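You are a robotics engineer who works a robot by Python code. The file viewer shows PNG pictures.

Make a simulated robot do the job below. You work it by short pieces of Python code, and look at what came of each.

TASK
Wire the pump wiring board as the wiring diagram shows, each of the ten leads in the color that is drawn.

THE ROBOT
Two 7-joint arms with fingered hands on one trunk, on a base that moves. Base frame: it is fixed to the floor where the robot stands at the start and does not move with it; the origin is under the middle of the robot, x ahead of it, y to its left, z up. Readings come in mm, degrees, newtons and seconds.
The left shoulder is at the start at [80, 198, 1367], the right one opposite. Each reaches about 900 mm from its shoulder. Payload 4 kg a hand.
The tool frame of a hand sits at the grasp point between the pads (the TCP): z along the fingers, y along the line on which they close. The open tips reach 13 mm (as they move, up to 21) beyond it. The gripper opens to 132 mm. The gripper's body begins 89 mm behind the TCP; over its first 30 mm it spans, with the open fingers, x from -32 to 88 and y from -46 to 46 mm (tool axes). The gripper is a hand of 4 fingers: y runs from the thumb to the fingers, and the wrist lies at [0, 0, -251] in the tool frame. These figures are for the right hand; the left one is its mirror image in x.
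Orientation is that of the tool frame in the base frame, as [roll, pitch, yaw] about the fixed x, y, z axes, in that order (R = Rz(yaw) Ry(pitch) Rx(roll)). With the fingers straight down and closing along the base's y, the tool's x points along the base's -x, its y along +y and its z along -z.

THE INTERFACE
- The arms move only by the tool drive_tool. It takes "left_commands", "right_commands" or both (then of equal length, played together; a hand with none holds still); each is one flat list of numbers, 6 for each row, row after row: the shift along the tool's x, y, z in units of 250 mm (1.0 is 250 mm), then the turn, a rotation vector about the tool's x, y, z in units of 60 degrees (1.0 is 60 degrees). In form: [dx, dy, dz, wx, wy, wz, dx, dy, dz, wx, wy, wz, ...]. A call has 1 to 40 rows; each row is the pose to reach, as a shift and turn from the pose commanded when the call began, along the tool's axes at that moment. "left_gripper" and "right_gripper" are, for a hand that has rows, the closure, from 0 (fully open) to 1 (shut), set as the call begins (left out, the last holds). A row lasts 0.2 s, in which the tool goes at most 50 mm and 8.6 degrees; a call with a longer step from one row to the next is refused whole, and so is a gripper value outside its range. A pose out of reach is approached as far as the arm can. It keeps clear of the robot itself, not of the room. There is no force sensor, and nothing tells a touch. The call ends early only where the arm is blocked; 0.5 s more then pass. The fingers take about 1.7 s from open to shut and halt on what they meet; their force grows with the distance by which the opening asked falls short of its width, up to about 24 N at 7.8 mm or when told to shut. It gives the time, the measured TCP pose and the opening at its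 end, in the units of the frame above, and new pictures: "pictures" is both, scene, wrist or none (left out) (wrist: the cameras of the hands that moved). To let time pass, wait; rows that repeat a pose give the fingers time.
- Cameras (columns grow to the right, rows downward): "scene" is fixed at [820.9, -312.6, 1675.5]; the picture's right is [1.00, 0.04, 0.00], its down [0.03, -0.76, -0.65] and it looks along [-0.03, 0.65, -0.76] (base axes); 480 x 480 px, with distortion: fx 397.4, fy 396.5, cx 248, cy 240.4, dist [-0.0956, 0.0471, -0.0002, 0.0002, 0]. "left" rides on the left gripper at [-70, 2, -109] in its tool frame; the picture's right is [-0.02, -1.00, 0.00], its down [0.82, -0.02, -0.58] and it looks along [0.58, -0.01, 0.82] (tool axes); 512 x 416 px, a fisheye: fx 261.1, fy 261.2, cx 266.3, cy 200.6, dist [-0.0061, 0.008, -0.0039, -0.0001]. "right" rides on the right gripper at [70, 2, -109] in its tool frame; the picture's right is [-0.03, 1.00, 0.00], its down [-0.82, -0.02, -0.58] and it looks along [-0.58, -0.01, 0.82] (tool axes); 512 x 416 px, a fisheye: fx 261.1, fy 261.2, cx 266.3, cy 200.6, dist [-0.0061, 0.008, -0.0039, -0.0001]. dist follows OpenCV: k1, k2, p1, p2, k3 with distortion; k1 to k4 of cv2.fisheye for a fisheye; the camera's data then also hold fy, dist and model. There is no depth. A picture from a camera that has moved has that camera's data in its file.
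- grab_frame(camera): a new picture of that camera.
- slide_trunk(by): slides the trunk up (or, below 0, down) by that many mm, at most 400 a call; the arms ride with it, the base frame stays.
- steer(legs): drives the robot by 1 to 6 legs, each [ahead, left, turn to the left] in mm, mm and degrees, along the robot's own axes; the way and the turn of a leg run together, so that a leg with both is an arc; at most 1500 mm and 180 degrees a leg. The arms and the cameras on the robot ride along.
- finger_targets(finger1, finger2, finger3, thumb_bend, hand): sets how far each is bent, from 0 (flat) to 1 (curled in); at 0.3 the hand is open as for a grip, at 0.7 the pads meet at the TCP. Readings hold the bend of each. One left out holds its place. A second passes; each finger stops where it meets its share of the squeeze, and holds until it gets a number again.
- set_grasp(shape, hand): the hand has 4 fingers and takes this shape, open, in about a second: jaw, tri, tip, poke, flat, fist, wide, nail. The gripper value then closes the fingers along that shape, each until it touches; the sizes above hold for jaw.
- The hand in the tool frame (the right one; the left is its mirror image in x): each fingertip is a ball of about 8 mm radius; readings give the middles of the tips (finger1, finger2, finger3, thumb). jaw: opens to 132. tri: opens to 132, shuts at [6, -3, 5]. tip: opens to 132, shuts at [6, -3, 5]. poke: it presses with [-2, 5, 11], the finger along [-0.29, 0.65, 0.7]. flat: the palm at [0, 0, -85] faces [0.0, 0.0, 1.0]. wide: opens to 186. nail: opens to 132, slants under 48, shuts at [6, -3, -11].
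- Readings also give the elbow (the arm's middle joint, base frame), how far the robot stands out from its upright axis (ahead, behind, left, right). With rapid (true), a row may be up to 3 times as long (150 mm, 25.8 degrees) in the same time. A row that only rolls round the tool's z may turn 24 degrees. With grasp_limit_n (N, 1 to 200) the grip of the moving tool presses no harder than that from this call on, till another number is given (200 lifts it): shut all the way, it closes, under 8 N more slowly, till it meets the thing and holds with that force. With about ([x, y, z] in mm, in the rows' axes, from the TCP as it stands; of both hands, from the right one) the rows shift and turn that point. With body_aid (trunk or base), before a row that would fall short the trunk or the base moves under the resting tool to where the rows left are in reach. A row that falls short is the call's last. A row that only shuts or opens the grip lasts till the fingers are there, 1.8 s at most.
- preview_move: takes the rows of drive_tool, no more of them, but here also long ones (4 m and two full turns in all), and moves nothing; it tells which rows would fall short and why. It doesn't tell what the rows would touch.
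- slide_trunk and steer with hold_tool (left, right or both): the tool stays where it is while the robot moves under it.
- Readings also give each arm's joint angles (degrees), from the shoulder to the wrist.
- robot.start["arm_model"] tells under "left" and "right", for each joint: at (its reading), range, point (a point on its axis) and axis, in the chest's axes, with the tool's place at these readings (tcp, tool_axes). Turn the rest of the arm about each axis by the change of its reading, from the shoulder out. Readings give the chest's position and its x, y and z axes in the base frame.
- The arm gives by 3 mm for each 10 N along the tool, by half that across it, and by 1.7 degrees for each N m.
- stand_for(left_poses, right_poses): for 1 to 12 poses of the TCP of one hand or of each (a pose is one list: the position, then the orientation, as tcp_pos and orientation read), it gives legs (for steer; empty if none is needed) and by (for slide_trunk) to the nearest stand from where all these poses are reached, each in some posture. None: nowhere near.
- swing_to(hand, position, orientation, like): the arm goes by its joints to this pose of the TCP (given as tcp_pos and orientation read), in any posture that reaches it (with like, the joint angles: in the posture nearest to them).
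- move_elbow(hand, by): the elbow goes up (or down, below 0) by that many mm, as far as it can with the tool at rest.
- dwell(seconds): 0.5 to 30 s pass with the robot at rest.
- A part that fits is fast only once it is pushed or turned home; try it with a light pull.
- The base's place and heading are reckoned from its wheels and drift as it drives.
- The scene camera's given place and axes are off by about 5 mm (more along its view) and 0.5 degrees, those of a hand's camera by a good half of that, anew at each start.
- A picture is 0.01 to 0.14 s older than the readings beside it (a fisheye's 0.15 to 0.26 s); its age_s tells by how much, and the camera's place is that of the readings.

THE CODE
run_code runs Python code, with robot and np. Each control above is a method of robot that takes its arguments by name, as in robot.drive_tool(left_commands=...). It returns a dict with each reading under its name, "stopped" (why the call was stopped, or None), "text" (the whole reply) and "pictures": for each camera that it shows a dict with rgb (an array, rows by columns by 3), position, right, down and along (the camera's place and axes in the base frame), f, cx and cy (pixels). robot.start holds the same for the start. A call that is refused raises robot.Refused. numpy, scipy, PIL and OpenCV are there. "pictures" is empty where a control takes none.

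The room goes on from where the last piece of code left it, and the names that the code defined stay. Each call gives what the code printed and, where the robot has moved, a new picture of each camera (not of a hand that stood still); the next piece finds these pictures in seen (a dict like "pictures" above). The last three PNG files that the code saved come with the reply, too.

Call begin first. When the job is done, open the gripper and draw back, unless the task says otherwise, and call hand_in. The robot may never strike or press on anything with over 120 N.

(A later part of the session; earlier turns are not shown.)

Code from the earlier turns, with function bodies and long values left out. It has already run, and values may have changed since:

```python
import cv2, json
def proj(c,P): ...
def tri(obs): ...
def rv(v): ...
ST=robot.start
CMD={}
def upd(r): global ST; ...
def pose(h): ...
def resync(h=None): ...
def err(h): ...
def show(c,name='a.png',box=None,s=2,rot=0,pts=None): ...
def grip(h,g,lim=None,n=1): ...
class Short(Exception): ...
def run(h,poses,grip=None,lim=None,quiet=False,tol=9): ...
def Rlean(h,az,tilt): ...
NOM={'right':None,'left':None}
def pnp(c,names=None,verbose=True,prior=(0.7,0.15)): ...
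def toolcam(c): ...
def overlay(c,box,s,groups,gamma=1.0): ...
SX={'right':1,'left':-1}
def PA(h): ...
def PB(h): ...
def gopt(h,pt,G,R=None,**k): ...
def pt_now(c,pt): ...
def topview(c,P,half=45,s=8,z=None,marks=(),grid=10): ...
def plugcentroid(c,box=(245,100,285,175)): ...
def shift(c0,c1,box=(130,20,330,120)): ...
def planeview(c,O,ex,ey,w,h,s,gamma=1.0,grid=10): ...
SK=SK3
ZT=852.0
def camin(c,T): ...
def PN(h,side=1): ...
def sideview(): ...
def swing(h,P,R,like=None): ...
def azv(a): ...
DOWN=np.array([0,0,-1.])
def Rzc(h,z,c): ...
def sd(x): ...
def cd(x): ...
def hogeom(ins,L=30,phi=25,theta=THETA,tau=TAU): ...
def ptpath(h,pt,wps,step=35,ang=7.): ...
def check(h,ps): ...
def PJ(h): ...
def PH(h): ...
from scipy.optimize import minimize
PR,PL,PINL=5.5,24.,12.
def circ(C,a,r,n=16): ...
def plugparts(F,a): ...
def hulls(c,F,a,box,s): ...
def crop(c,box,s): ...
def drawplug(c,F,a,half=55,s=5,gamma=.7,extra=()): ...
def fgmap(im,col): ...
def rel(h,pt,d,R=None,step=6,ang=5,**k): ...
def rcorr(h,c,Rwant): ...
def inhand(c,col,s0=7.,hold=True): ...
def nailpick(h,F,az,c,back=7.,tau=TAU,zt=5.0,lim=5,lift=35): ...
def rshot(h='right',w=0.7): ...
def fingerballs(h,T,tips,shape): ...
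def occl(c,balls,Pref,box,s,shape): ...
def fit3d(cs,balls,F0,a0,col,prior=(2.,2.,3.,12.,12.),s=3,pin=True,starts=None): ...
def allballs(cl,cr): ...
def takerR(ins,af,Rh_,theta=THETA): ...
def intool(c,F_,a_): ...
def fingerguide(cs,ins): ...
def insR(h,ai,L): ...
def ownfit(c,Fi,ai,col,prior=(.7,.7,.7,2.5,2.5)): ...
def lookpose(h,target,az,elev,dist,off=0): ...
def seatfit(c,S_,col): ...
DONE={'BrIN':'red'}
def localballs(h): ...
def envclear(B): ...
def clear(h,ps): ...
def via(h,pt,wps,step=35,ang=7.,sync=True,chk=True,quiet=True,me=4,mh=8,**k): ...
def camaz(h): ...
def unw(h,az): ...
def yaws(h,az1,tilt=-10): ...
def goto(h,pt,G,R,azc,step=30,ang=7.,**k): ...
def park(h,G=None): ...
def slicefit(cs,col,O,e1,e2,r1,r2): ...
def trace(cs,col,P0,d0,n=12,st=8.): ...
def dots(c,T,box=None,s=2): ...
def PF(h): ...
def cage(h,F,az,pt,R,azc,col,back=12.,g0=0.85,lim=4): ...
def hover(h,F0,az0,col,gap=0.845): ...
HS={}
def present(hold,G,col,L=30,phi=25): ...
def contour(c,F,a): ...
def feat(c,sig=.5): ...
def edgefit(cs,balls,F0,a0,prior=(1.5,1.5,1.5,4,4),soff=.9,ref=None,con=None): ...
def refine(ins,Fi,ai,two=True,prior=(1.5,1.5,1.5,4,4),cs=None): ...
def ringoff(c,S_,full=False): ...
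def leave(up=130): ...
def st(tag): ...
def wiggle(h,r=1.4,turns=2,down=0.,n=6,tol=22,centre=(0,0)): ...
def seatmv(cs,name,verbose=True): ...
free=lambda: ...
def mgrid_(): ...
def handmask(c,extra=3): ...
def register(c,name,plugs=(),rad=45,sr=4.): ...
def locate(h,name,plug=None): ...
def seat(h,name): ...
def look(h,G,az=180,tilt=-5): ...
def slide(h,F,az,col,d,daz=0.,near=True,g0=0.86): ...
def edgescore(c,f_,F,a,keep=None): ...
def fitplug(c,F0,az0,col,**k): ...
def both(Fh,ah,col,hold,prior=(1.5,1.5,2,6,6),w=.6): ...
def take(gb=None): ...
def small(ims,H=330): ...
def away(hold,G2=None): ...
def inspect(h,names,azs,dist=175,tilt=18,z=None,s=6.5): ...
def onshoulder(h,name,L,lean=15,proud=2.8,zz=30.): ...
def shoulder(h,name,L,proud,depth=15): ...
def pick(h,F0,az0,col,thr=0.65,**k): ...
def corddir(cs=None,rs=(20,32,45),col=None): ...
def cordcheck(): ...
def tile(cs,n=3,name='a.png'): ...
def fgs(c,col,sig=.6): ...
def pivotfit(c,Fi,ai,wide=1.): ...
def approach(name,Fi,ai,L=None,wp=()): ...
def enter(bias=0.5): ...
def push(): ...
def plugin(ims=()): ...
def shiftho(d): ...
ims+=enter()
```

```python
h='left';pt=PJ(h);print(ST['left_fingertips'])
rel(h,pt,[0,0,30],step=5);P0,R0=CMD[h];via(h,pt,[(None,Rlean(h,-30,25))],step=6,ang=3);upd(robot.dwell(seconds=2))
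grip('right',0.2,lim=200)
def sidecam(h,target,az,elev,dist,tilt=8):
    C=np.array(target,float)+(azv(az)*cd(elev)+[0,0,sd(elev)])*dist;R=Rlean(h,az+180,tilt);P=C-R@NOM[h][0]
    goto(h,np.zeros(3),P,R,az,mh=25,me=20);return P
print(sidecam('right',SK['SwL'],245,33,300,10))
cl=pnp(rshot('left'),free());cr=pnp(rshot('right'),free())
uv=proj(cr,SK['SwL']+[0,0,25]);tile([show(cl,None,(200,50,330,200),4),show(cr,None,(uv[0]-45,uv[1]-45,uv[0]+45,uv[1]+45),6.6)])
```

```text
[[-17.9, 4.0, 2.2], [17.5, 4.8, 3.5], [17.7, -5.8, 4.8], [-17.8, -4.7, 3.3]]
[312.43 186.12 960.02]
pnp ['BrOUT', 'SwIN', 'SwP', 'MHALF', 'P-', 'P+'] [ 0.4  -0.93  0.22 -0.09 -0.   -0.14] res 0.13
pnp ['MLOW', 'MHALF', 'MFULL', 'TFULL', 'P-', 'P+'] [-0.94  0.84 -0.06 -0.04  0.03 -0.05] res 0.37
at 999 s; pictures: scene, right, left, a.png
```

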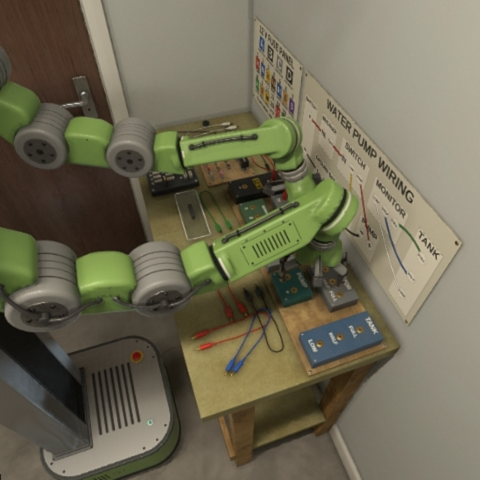

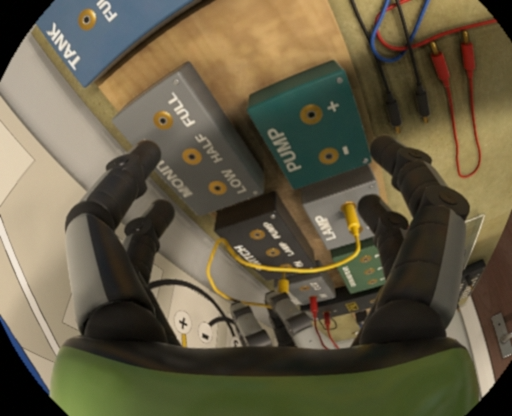

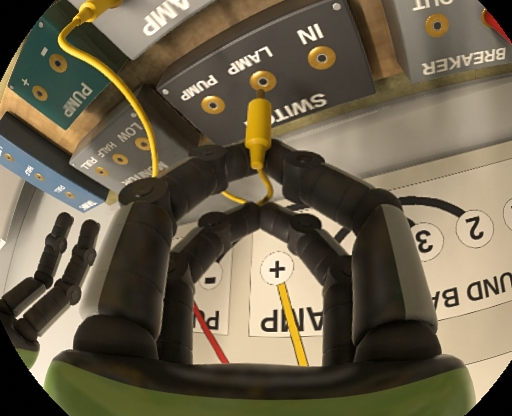

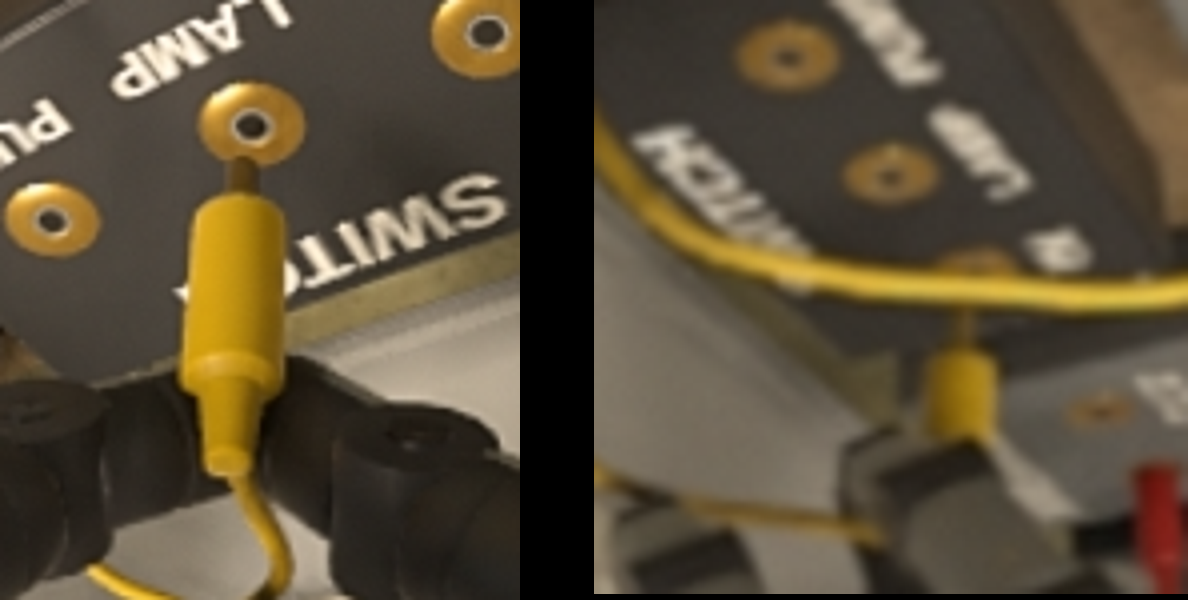

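```python
Pt,res=tri([(cl,(261.5,89.5)),(cr,(uv[0]-45+(965-594)/6.6,uv[1]-45+305/6.6))]);print(Pt,res)
dt=Pt-pt_now(cl,pt);print(dt)
park('right')
P0,R0=pose(h);G0=P0+R0@pt
via(h,pt,[(G0+[-10,5,35],None),([290,400,1000],Rlean(h,-10,22)),([200,380,960],Rlean(h,25,22))],step=10,ang=4)
dz=dt[2];dh=np.linalg.norm(dt[:2])
via(h,pt,[(np.array([160,345,ZT+1.5-dz])+azv(25)*dh,None)],step=6,me=0)
for k in range(1,6):
    a0,a1=np.radians(15*(k-1)),np.radians(15*k);rel(h,pt,azv(25)*(40*(np.sin(a1)-np.sin(a0)))+[0,0,37*(np.cos(a1)-np.cos(a0))],step=4)
c4=rshot(h);print(pt_now(c4,pt))
grip(h,0.75,lim=200);c5=rshot(h);rel(h,pt,-CMD[h][1][:,2]*110,step=10);park('left')
c=look('right',[150,330,960],150);tile([c4,c5,topview(c,[170,330],100,2.05,grid=20)])
```

```text
[369.74 341.56 917.61] [array([0. , 0.1]), array([ 0., -0.])]
[-13.37   7.03 -30.33]
[206.99 365.44 859.71]
at 1028 s; pictures: scene, right, left, a.png
```

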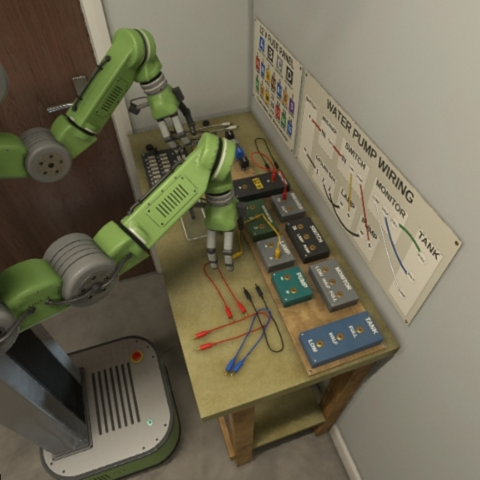

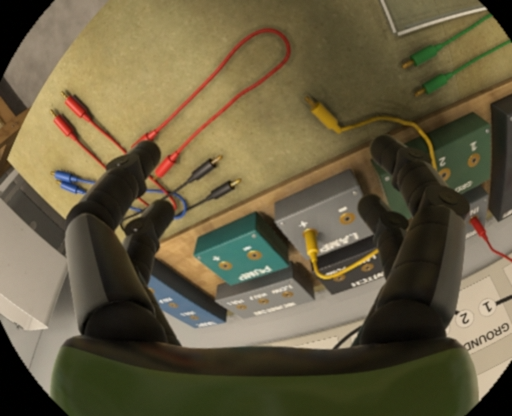

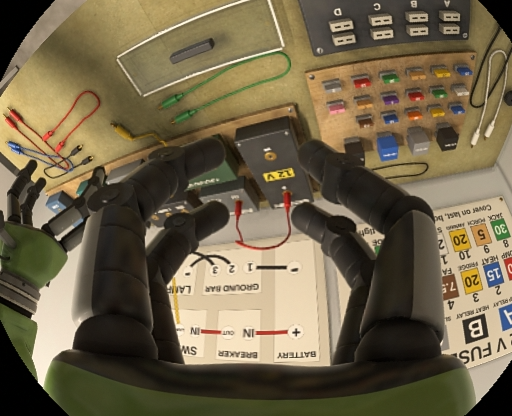

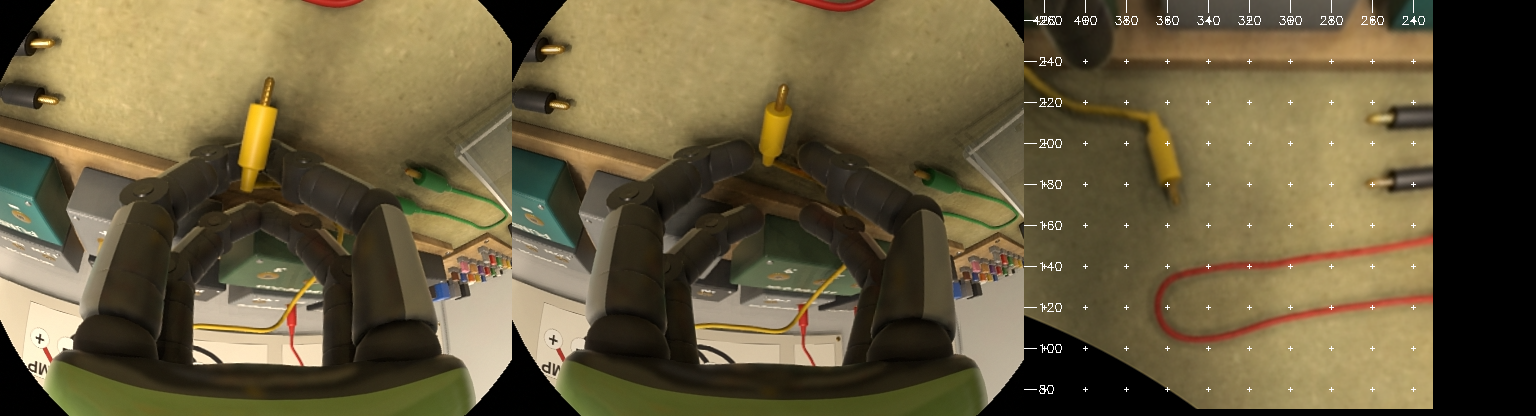

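```python
import inspect as _insp, time
def take(gb=None,bias=1.1):
    hold,ins,col=HS['hold'],HS['ins'],HS['col'];cs,Ff,af,Fh,ah=[HS[k] for k in('cs','Ff','af','Fh','ah')]
    gb=gb or float(np.clip((Fh-PH(hold))@ah+11,18.5,19.8))
    Rt2=takerR(ins,af,cs[hold]['T'][1]);Gt=Ff-af*gb;pt=PJ(ins)-np.array([SX[ins]*bias,0,0])
    via(ins,pt,[(Gt-Rt2[:,2]*70,Rt2),(Gt-Rt2[:,2]*24,Rt2)],step=14,mh=1)
    cs,Ff,af,sc,Fh2,ah2=both(Fh,ah,col,hold,(1,1,1,4,4))
    if np.linalg.norm(Fh2-Fh)>3.5 or ah2@ah<cd(9):
        print('plug moved in holder',Fh2,ah2,sc);HS.update(cs=cs,Ff=Ff,af=af,Fh=Fh2,ah=ah2);tile([drawplug(cs[k],Ff,af) for k in(ins,hold)]);raise Short()
    Fh,ah=(Fh+Fh2)/2,(ah+ah2)/np.linalg.norm(ah+ah2)
    def plugw(): P,R=cs[hold]['T'];return P+R@Fh,R@ah
    Ff,af=plugw();e=Ff-af*gb-pt_now(cs[ins],pt)
    rel(ins,pt,e-Rt2[:,2]*9,rcorr(ins,cs[ins],Rt2),step=6);rel(ins,pt,Rt2[:,2]*9,step=4)
    for it in range(3):
        cs={k:rshot(k,.5) for k in(ins,hold)};Ff,af=plugw();e=Ff-af*gb-pt_now(cs[ins],pt)
        if np.abs(Rt2.T@e).max()<1.0: break
        rel(ins,pt,e*.75)
    F3,a3,sc,_=edgefit([cs[ins]],allballs(cs['left'],cs['right']),Ff,af,(1.2,1.2,1.2,3,3));d=F3-a3*gb-pt_now(cs[ins],pt);print('at',Rt2.T@e,'seen',Rt2.T@d,sc)
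    im0=drawplug(cs[ins],F3,a3,half=45,s=4,extra=[pt_now(cs[ins],pt)]);Ft2,at2=intool(cs[ins],F3,a3)
    if np.linalg.norm(d)>4: tile([im0]);raise Short()
    if np.linalg.norm(d)>1.2: rel(ins,pt,d*.6);Ft2=Ft2-Rt2.T@d*.6
    grip(ins,1.0,lim=8);grip(ins,1.0);upd(robot.dwell(seconds=.5));t=ST[ins+'_fingertips'];span=t[0][1]-t[3][1]
    if span<17.5: print('span',span);tile([im0]);raise Short()
    grip(hold,0.80,lim=200);rel(hold,PH(hold),-CMD[hold][1][:,2]*45+af*12,step=10)
    Fi,ai,views,off=refine(ins,Ft2*[1,0,1],at2,True,(2,1.5,2,5,5))
    print('span',round(span,1),'offset',round((Fi-ai*(Fi[2]-3.5)/ai[2])[0]*SX[ins]-18,1),'grasp from front',round((Fi-PJ(ins))@ai,1),'tips',np.array(ST[ins+'_fingertips'])[[0,3]])
    HS.update(Fi=Fi,ai=ai)
    return [im0,drawplug(views[0],Fi,ai,half=45,s=4),drawplug(views[1],Fi+off[0]*views[1]['right']+off[1]*views[1]['down'],ai,half=45,s=4)]
c=pnp(rshot('right'),free(),verbose=False)
sc_=robot.grab_frame(camera='scene')['pictures']['scene']
tile([cv2.resize(sc_['rgb'],(800,800)),topview(c,[190,370],100,4)],2)
print(pose('right'),pose('left'))
```

```text
(array([164.75, 321.28, 961.6 ]), array([[-0.86,  0.5 ,  0.07],
       [ 0.5 ,  0.87, -0.04],
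       [-0.08, -0.  , -1.  ]])) (array([ 144.19,  614.75, 1065.2 ]), array([[ 0.88, -0.34,  0.32],
       [-0.32, -0.94, -0.12],
       [ 0.34,  0.  , -0.94]]))
at 1028 s; pictures: scene, a.png
```

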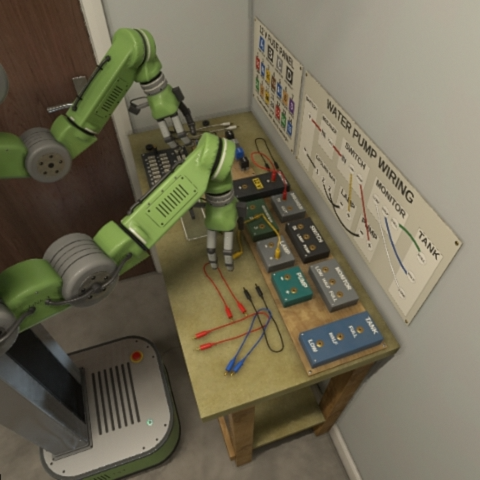

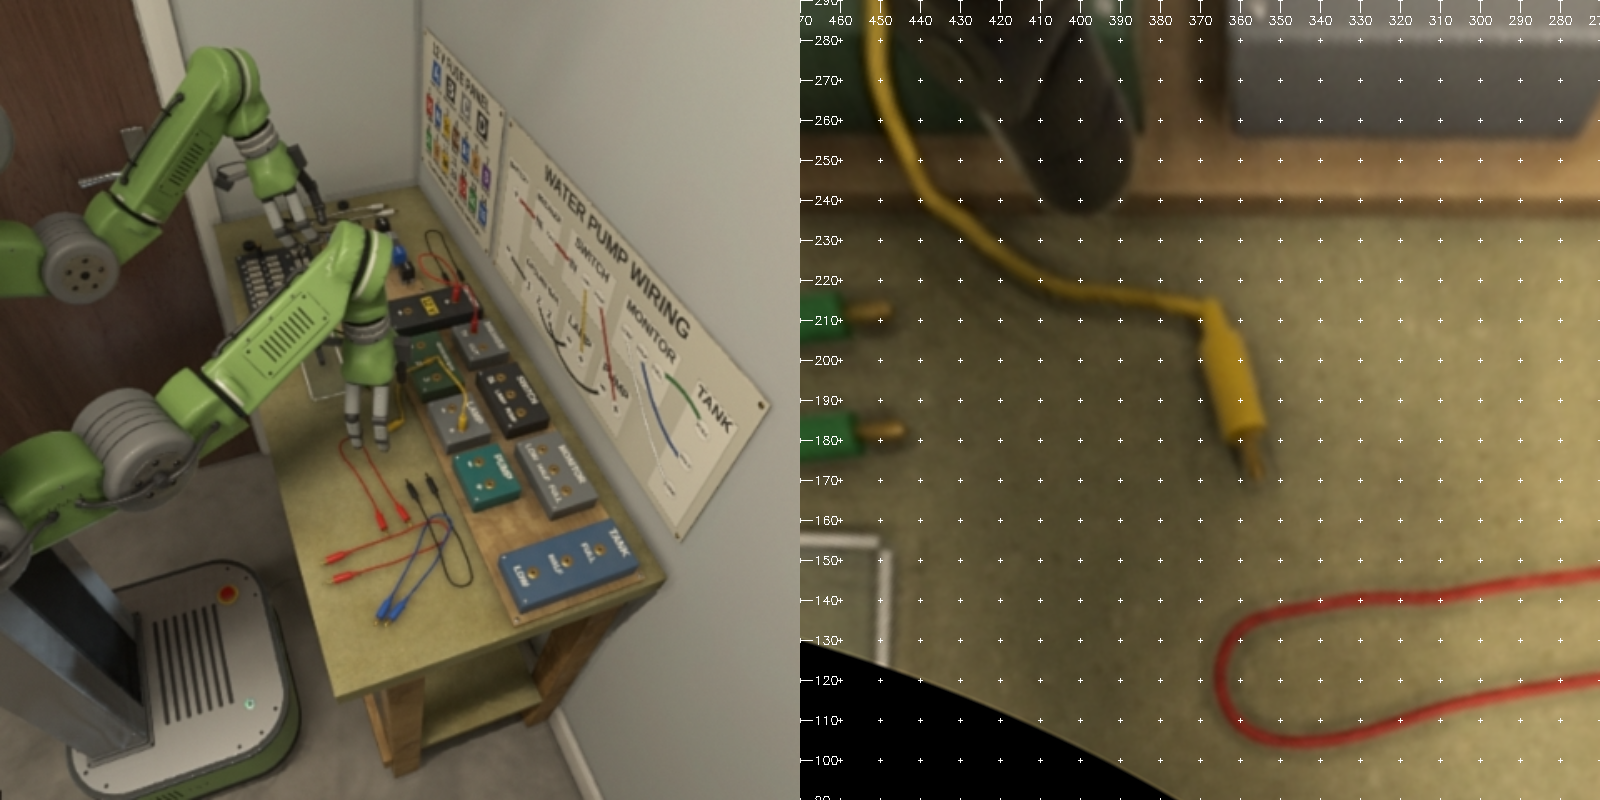

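```python
ims=pick('right',[182,358],195,'yellow',back=6.5);tile(ims,2)
```

```text
plug [182.53 359.01 857.35] 195.7 0.84
above [ 0.93 -0.27 -0.4 ] down [-0.31 -0.55 -1.05]
span 21.5 -> 22.4
at 1044 s; pictures: scene, right, a.png
```

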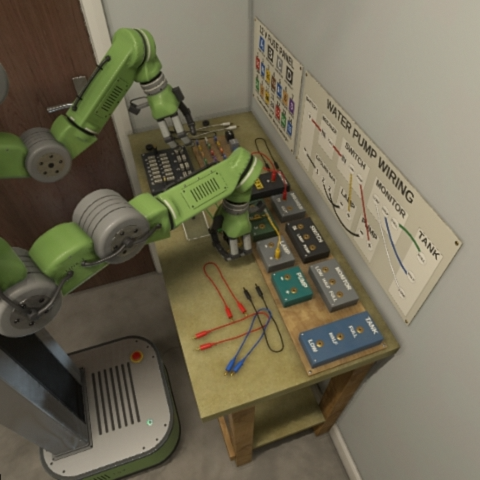

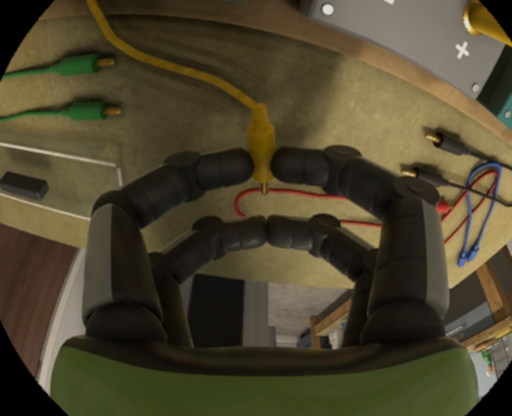

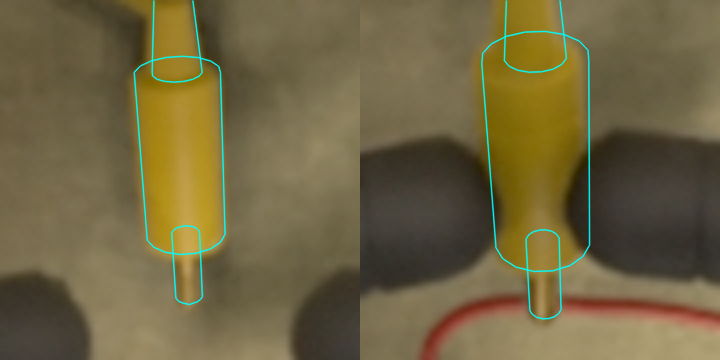

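```python
ims=present('right',[153,500,973],'yellow');tile(ims,2);cordcheck()
```

```text
held [0.74 0.88] [10.99 -1.31 -4.24] [-0.99 -0.04  0.12]
cord [ 0.66 -0.32 -0.68] in taker [ 0.5  -0.36  0.79] q 0.82 room 15.4
at 1053 s; pictures: scene, right, left, a.png
```

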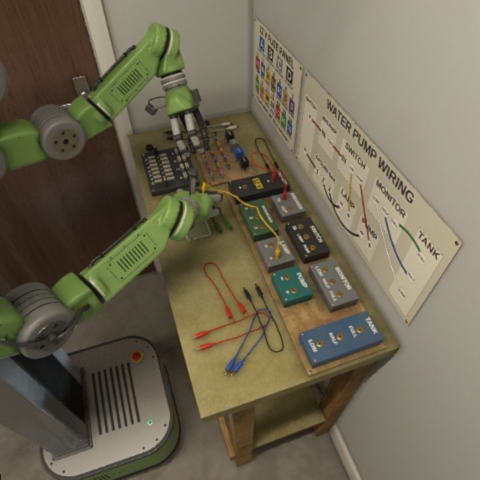

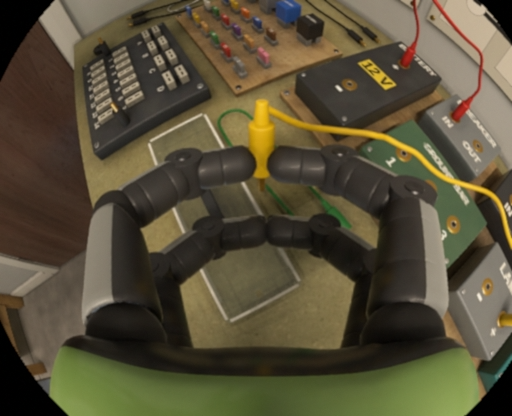

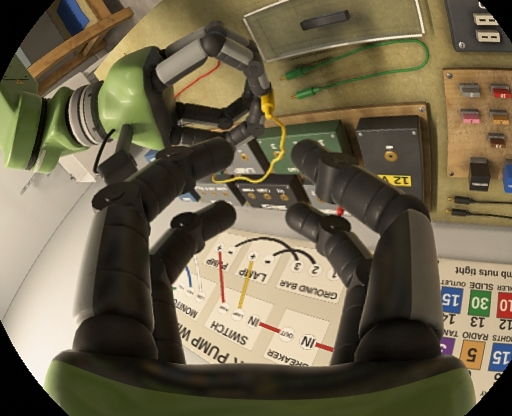

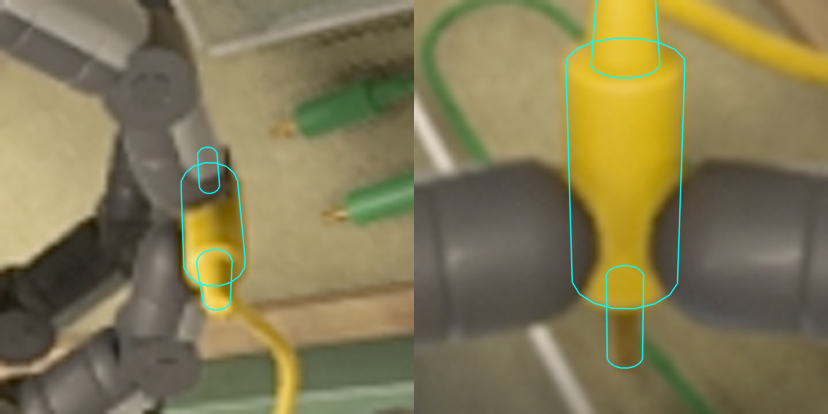

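```python
ims=take();tile(ims,3)
```

```text
at [0.71 0.29 0.19] seen [ 1.15 -0.73 -0.01] [0.83]
refined [-22.1   -0.6   20.62] [-0.35 -0.03  0.94] [0.87 0.65] [-0.59  0.6 ] tip [-26.28  -0.96  31.86]
span 23.0 offset -2.3 grasp from front 17.5 tips [[-17.8  11.8   5. ]
 [-18.3 -11.2   5. ]]
at 1068 s; pictures: scene, right, left, a.png
```

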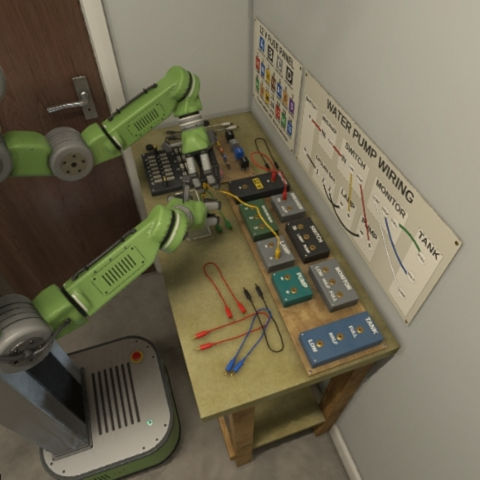

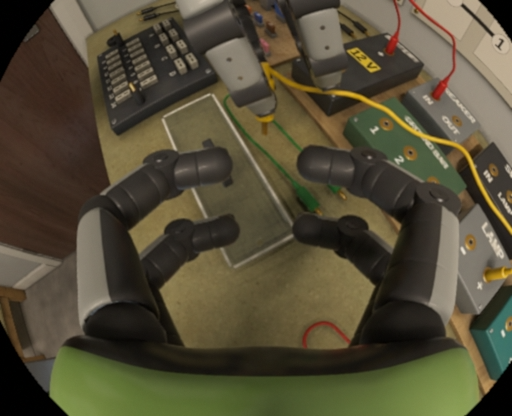

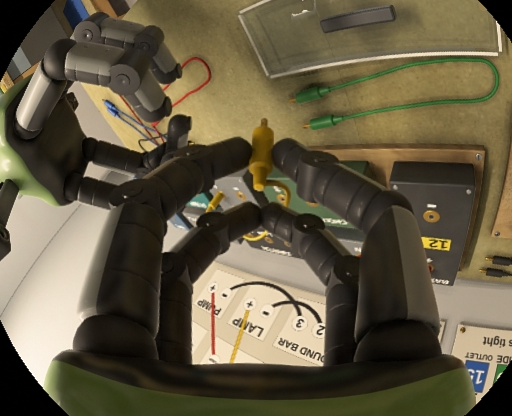

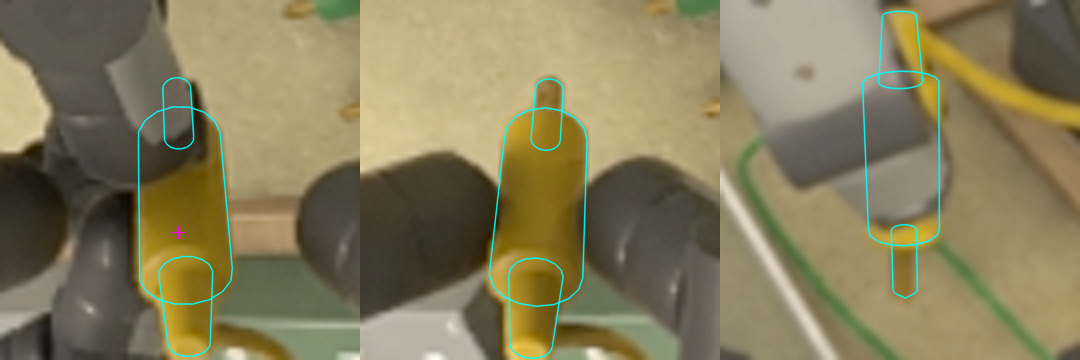

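```python
def offs(ins,Fi,ai): return round((Fi-ai*(Fi[2]-3.5)/ai[2])[0]*SX[ins]-18,1)
def firm(lim=12):
    ins=HS['ins'];grip(ins,1.0,lim=lim,n=2);upd(robot.dwell(seconds=.5))
    Fi,ai,views,off=refine(ins,HS['Fi'],HS['ai'],True,(1.5,1,1.5,4,4));t=ST[ins+'_fingertips']
    print('firm',lim,'span',round(t[0][1]-t[3][1],1),'offset',offs(ins,Fi,ai));HS.update(Fi=Fi,ai=ai)
    return [drawplug(views[0],Fi,ai,half=45,s=4),drawplug(views[1],Fi+off[0]*views[1]['right']+off[1]*views[1]['down'],ai,half=45,s=4)]
ims=firm(12);tile(ims,2)
```

```text
refined [-21.97  -0.23  20.08] [-0.37 -0.01  0.93] [0.85 0.67] [-0.37  0.88] tip [-26.39  -0.31  31.24]
firm 12 span 22.4 offset -2.6
at 1070 s; pictures: scene, a.png
```

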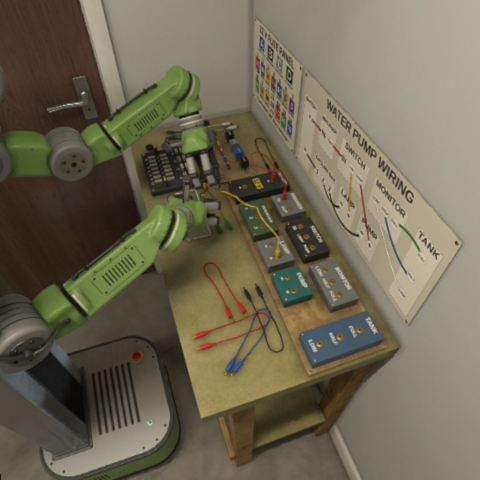

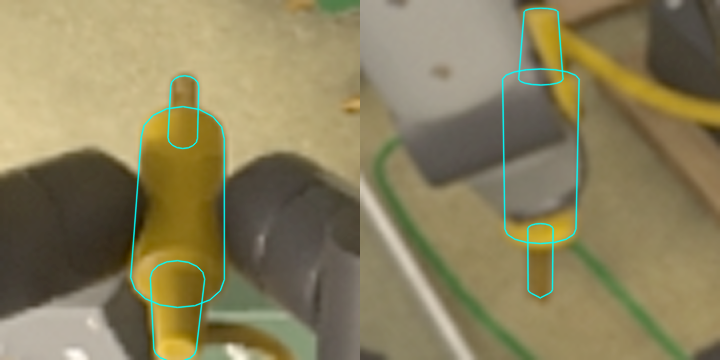

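```python
def approach(name,Fi=None,ai=None,L=None,wp=()):
    Fi=HS['Fi'] if Fi is None else Fi;ai=HS['ai'] if ai is None else ai
    ins=HS['ins'];L=SX[ins]*HS['L'] if L is None else L;S_=SK[name];tip=Fi+ai*PINL;Ri=insR(ins,ai,L)
    P0,R0=pose(ins);G0=P0+R0@tip
    wp=list(wp) or [np.r_[(G0[:2]+S_[:2])/2,max(G0[2],985)]]
    via(ins,tip,[(np.array(w_,float),Ri) for w_ in wp]+[(S_+[0,0,60],Ri),(S_+[0,0,16],Ri)],step=15,ang=5,me=0)
    c,S2=locate(ins,name,(Fi,ai));Fi,ai,sc,x=pivotfit(c,Fi,ai);t=ST[ins+'_fingertips']
    HS.update(name=name,Fi=Fi,ai=ai,Li=L,c=c,S2=S2,sc0=sc);P,R=c['T'];print('hover',P+R@(Fi+ai*PINL)-S2,R@ai,'fit',round(sc,2),x,'span',round(t[0][1]-t[3][1],1))
    im=drawplug(c,P+R@Fi,R@ai,half=50,s=4.2,extra=[S2])
    if sc<.7 or t[0][1]-t[3][1]<18: tile([im]);raise Short()
    return im
away('right');im=approach('SwL',wp=[[190,470,1020],[300,380,1040]]);tile([im])
```

```text
hover [ 0.11  1.18 14.52] [ 0.04 -0.02 -1.  ] fit 0.81 [ 2.35 -0.02  0.   -0.21  0.31] span 22.1
at 1083 s; pictures: scene, right, left, a.png
```

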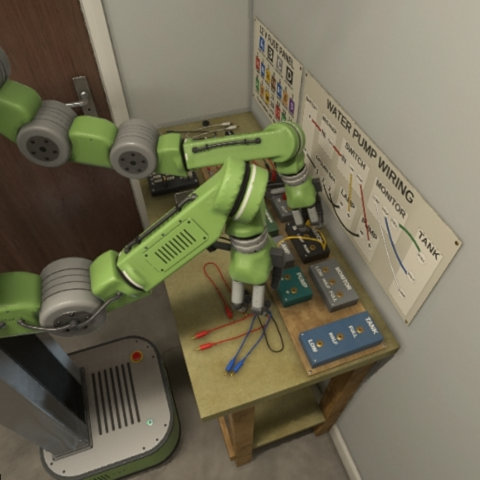

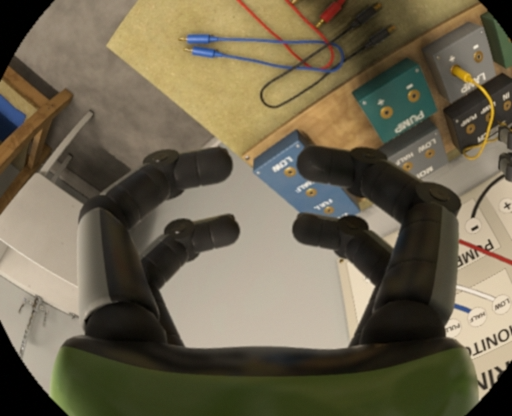

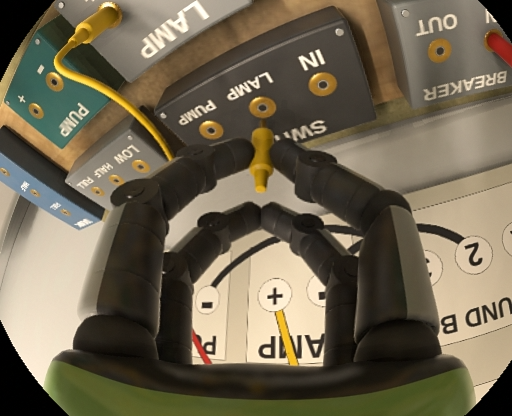

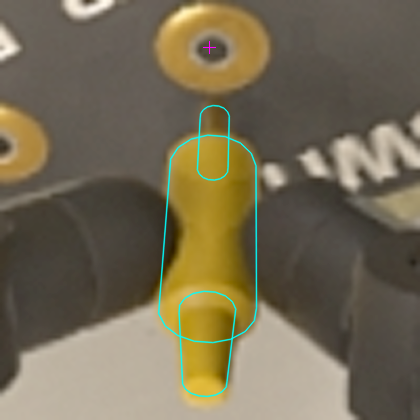

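```python
ims=enter();tile(ims,2);print(HS['good'])
```

```text
over [0.65 0.18 1.79]
  in: hand [-0.37 -0.2  -2.04] plug [-1.33  0.64 -1.72] fit 0.5 [-2.89  3.74]
False
at 1093 s; pictures: scene, left, a.png
```

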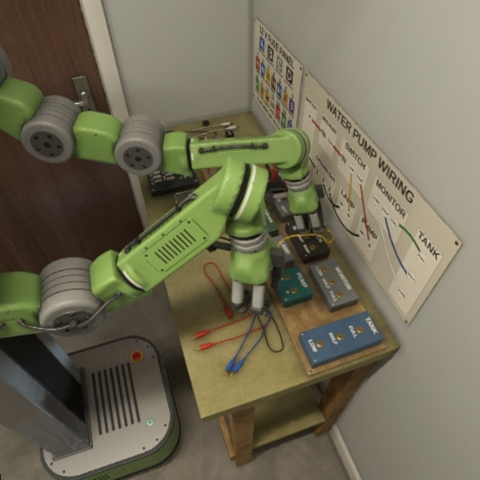

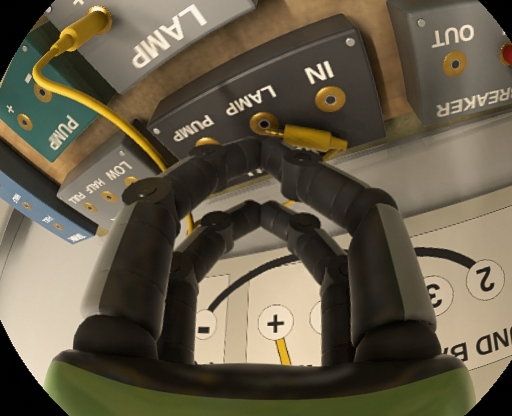

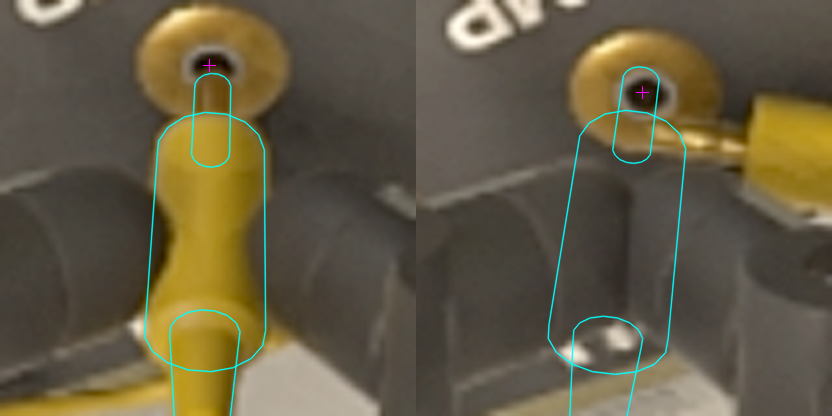

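```python
resync('left');rel('left',PJ('left'),-CMD['left'][1][:,2]*45,step=8);grip('left',0.45,lim=200);rel('left',PJ('left'),-CMD['left'][1][:,2]*25,step=8)
cL=pnp(rshot('left'),free())
tile([topview(cL,[370,320],100,4,z=896.8)],1)
```

```text
pnp ['BrOUT', 'SwIN', 'P-', 'P+'] [ 0.8   0.3   0.45 -0.01 -0.01  0.04] res 0.13
at 1099 s; pictures: scene, left, a.png
```

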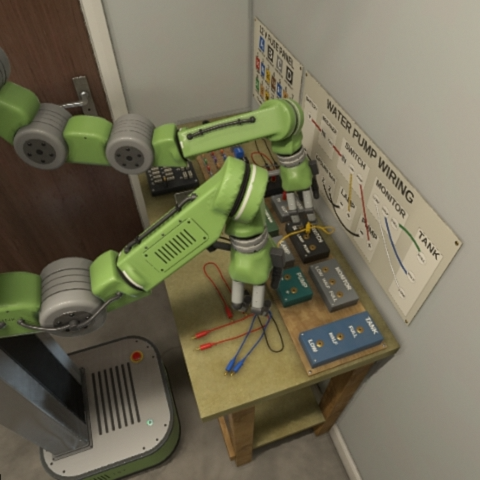

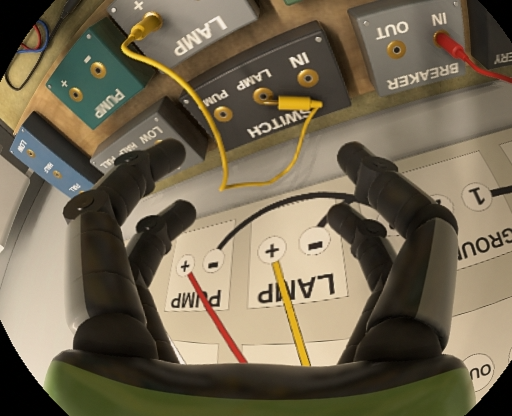

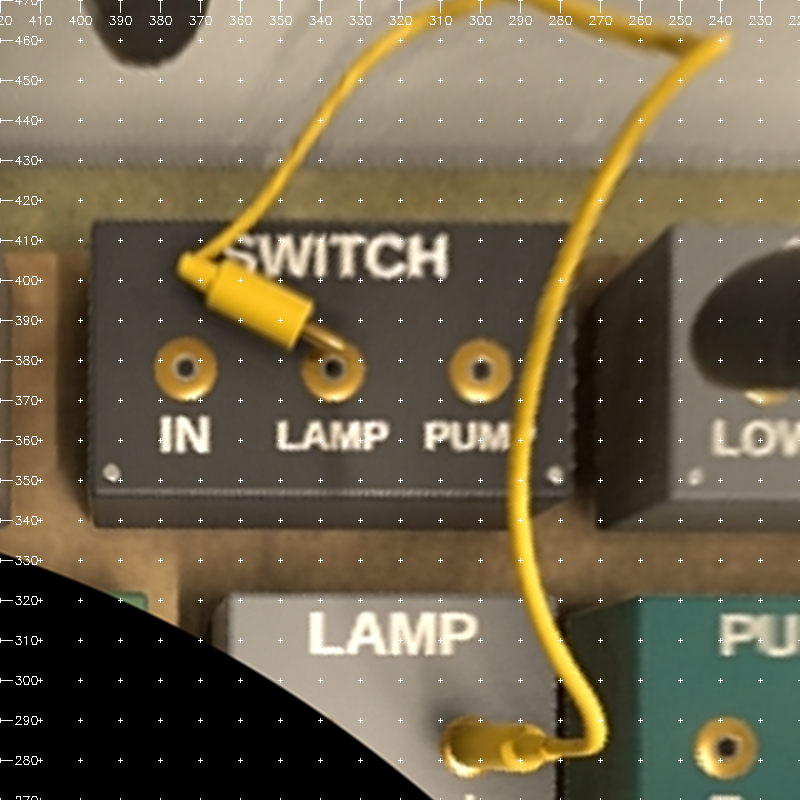

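```python
print(pose('left')[0],cL['position'])
rel('left',PJ('left'),[-15,0,30],step=12)
goto('left',PJ('left'),[345,330,1020],Rlean('left',25,22),205)
cL2=pnp(rshot('left'),free());print(cL2['position'])
cs=[cL,cL2]
F,az,sc=None,None,None
T=trace(cs,'yellow',[402,371,897],[.7,-.7,.1],n=42,st=8.)
print(T[::2].round(0))
tile([dots(c,T,s=3) for c in cs],2)
```

```text
[372.11 340.93 992.8 ] [ 285.02  390.9  1070.96]
pnp ['SwIN', 'SwP', 'MLOW', 'MHALF', 'G2', 'G3'] [ 0.12  0.27 -0.07  0.01 -0.02 -0.07] res 0.08
[ 263.62  292.33 1103.41]
[[402. 371. 897.]
 [414. 362. 893.]
 [426. 352. 890.]
 [440. 343. 890.]
 [450. 334. 898.]
 [455. 321. 906.]
 [454. 307. 913.]
 [449. 292. 915.]
 [443. 277. 916.]
 [436. 263. 917.]
 [430. 248. 918.]
 [423. 234. 919.]
 [416. 219. 919.]
 [407. 206. 918.]
 [400. 192. 917.]
 [393. 178. 917.]
 [386. 163. 917.]
 [379. 149. 917.]
 [373. 135. 921.]
 [367. 120. 924.]
 [355. 109. 926.]
 [345.  97. 928.]]
at 1103 s; pictures: scene, left, a.png
```

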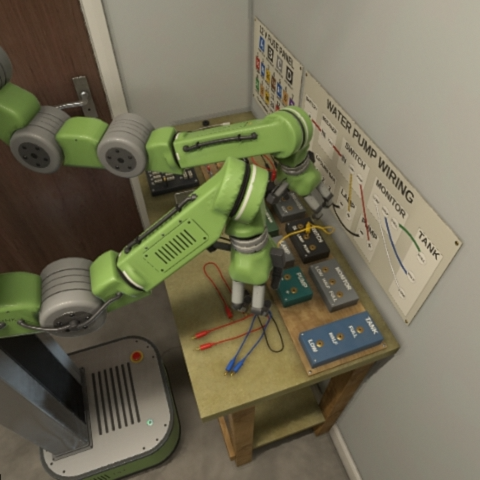

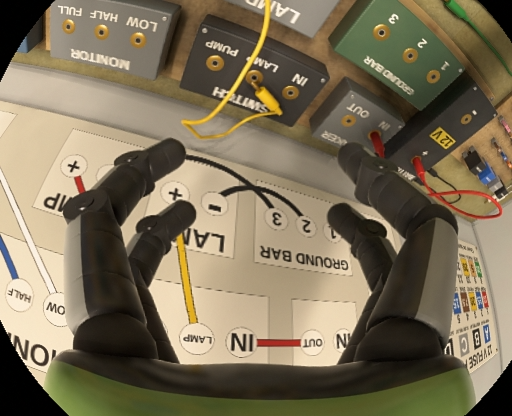

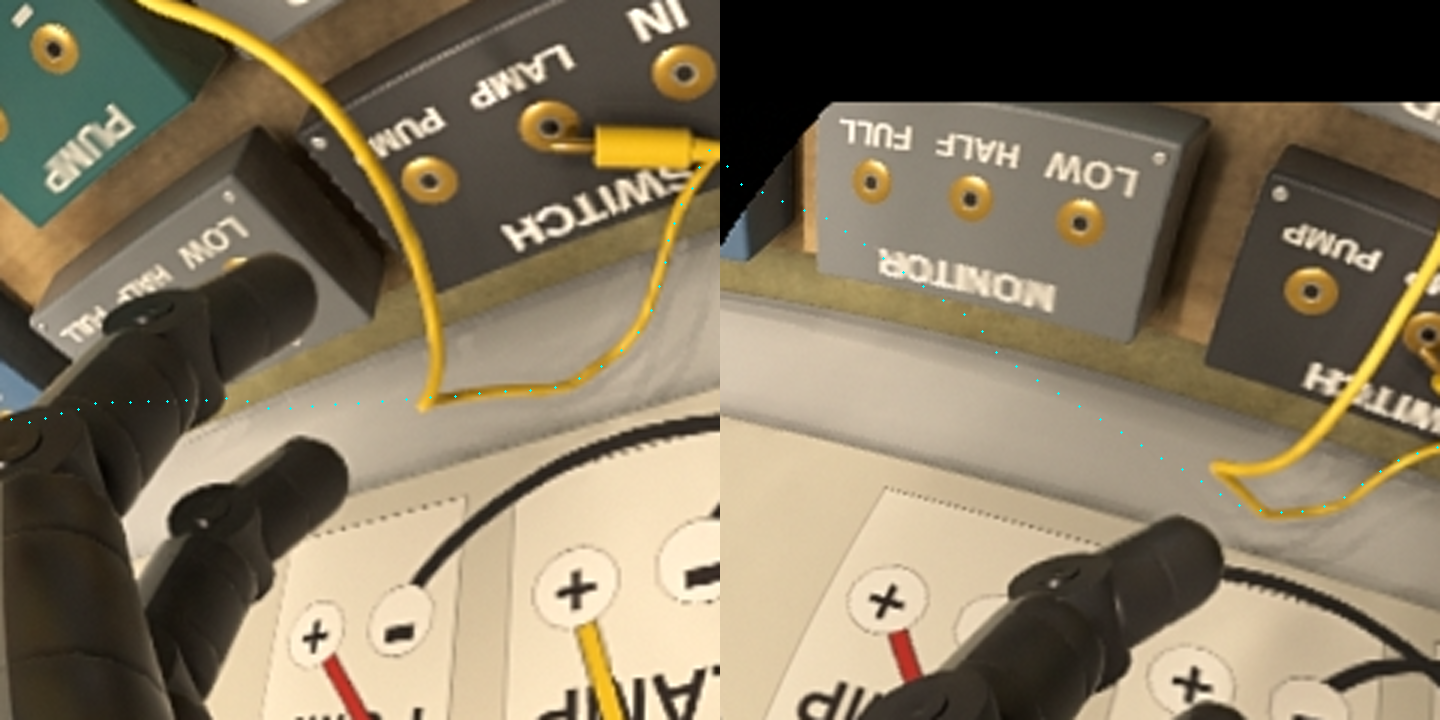

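```python
for n_ in (300,320,340,360,380,395,410,420):
    print(n_,slicefit(cs,'yellow',[n_,0,0],[0,1,0],[0,0,1],(270,335),(915,990)))
print(tri([(cL,(222,188)),(cL2,(183,123))]))
```

```text
300 (array([300.  , 309.77, 943.27]), np.float32(0.9))
320 (array([320.  , 317.12, 943.26]), np.float32(0.81))
340 (array([340.  , 321.02, 951.61]), np.float32(0.7))
360 (array([360.  , 324.74, 974.92]), np.float32(0.76))
380 (array([380.  , 309.18, 955.31]), np.float32(0.83))
395 (array([395.  , 297.57, 958.99]), np.float32(0.95))
410 (array([410.  , 291.7 , 946.17]), np.float32(0.83))
420 (array([420.  , 292.56, 937.77]), np.float32(0.79))
(array([404.77, 289.2 , 951.88]), [array([0.4, 1.1]), array([ 0.3, -1.1])])
at 1103 s; pictures: none, as the robot has not moved
```

```python
T=trace(cs,'yellow',[296,305,942],[1,.4,.3],n=16,st=8.)
print(T.round(0))
tile([dots(c,T,s=3) for c in cs],2)
```

```text
[[296. 305. 942.]
 [302. 310. 943.]
 [309. 314. 943.]
 [316. 317. 944.]
 [324. 318. 944.]
 [332. 318. 944.]
 [340. 318. 945.]
 [348. 318. 947.]
 [356. 316. 948.]
 [363. 315. 950.]
 [371. 313. 953.]
 [378. 310. 955.]
 [385. 307. 958.]
 [390. 302. 960.]
 [396. 296. 959.]
 [401. 291. 956.]
 [406. 289. 950.]]
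at 1103 s; pictures: a.png
```

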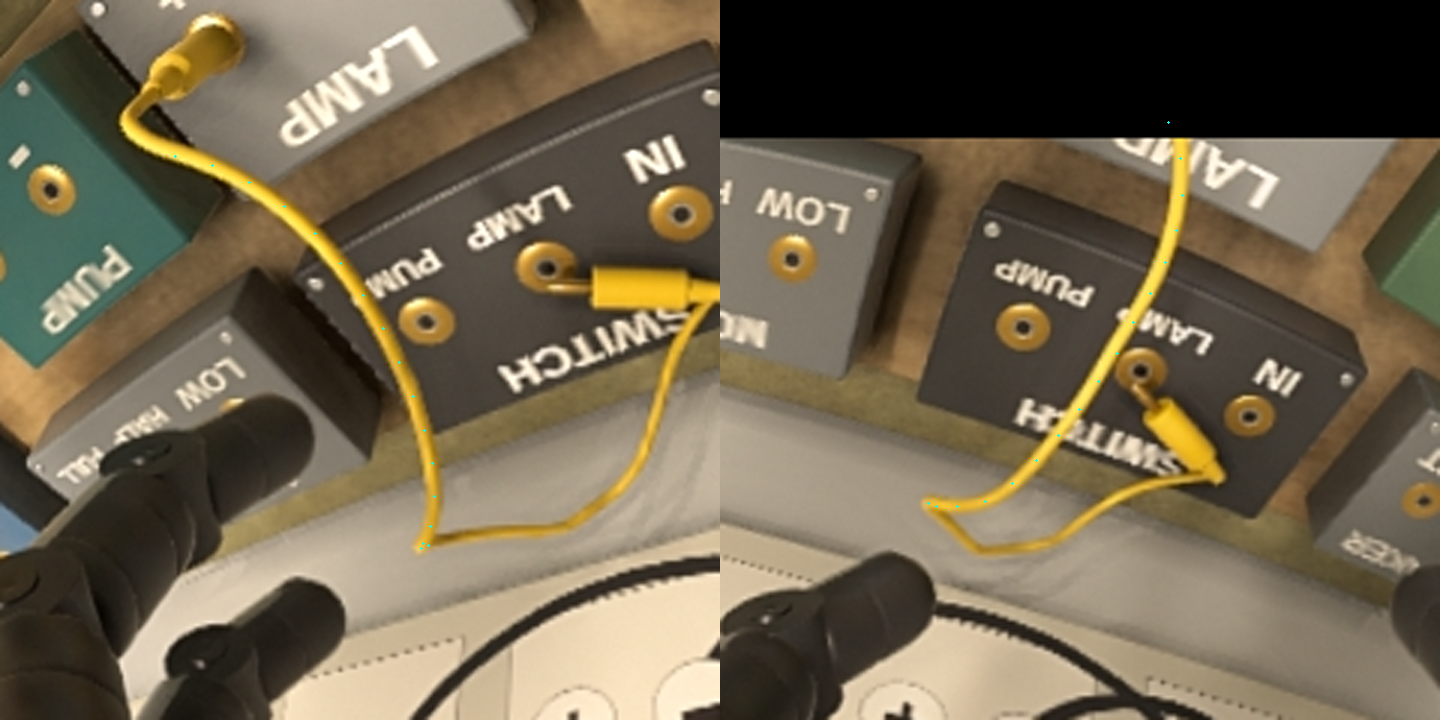

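```python
def cordpinch(h,G,R,azc,lim=10,g0=0.82,pt=None):
    pt=PJ(h) if pt is None else pt;G=np.array(G,float)
    if ST[h+'_shape']!='jaw': upd(robot.set_grasp(shape='jaw',hand=h))
    grip(h,g0,lim=200);goto(h,pt,G-R[:,2]*55,R,azc);via(h,pt,[(G-R[:,2]*12,R)],step=12,me=0)
    c=pnp(rshot(h,.5),free(),verbose=False);rel(h,pt,G-pt_now(c,pt),step=5);c=rshot(h,.5);print('at',pt_now(c,pt)-G)
    grip(h,1.0,lim=lim);grip(h,1.0);t=ST[h+'_fingertips'];print('span',round(t[0][1]-t[3][1],1),round(t[1][1]-t[2][1],1));return c
R=Rlean('left',-42,25)
c=cordpinch('left',[391.5,300.5,959],R,138)
rel('left',PJ('left'),[-10,5,20],step=7);c2=rshot('left',.5);tile([c,c2],2)
```

```text
at [ 0.02 -0.09  1.61]
span 10.2 11.2
at 1114 s; pictures: scene, left, a.png
```

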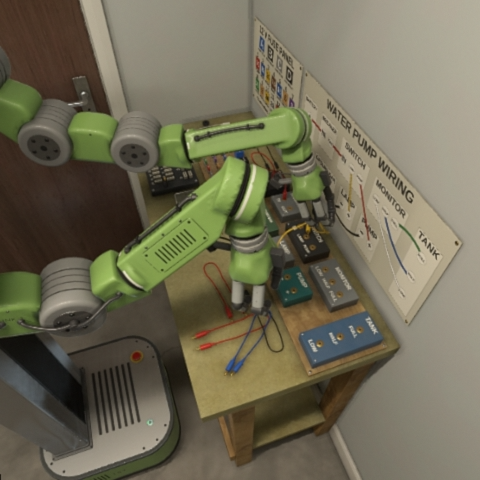

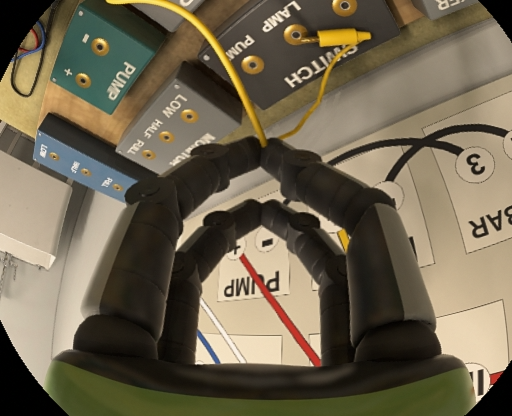

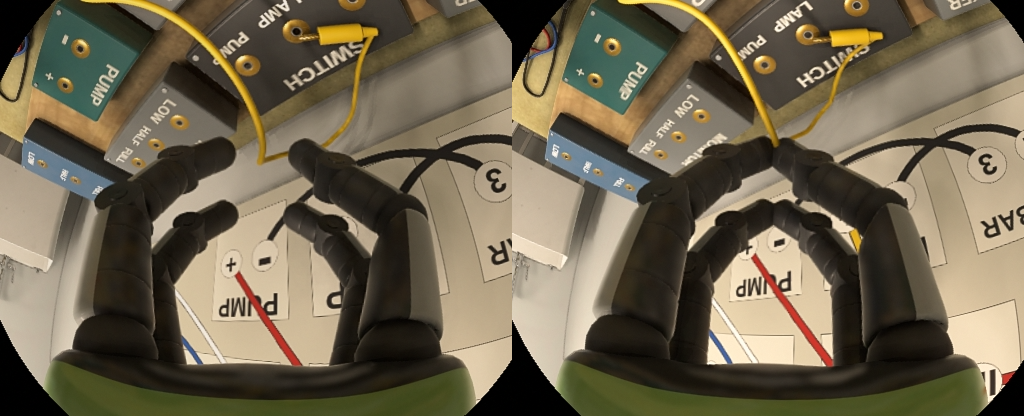

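```python
via('left',PJ('left'),[([350,320,1020],None),([280,350,1045],Rlean('left',-20,25))],step=10)
c=pnp(rshot('left'),free(),verbose=False);cR=pnp(rshot('right'),free(),verbose=False);tile([c,cR],2)
```

```text
at 1119 s; pictures: scene, left, a.png
```

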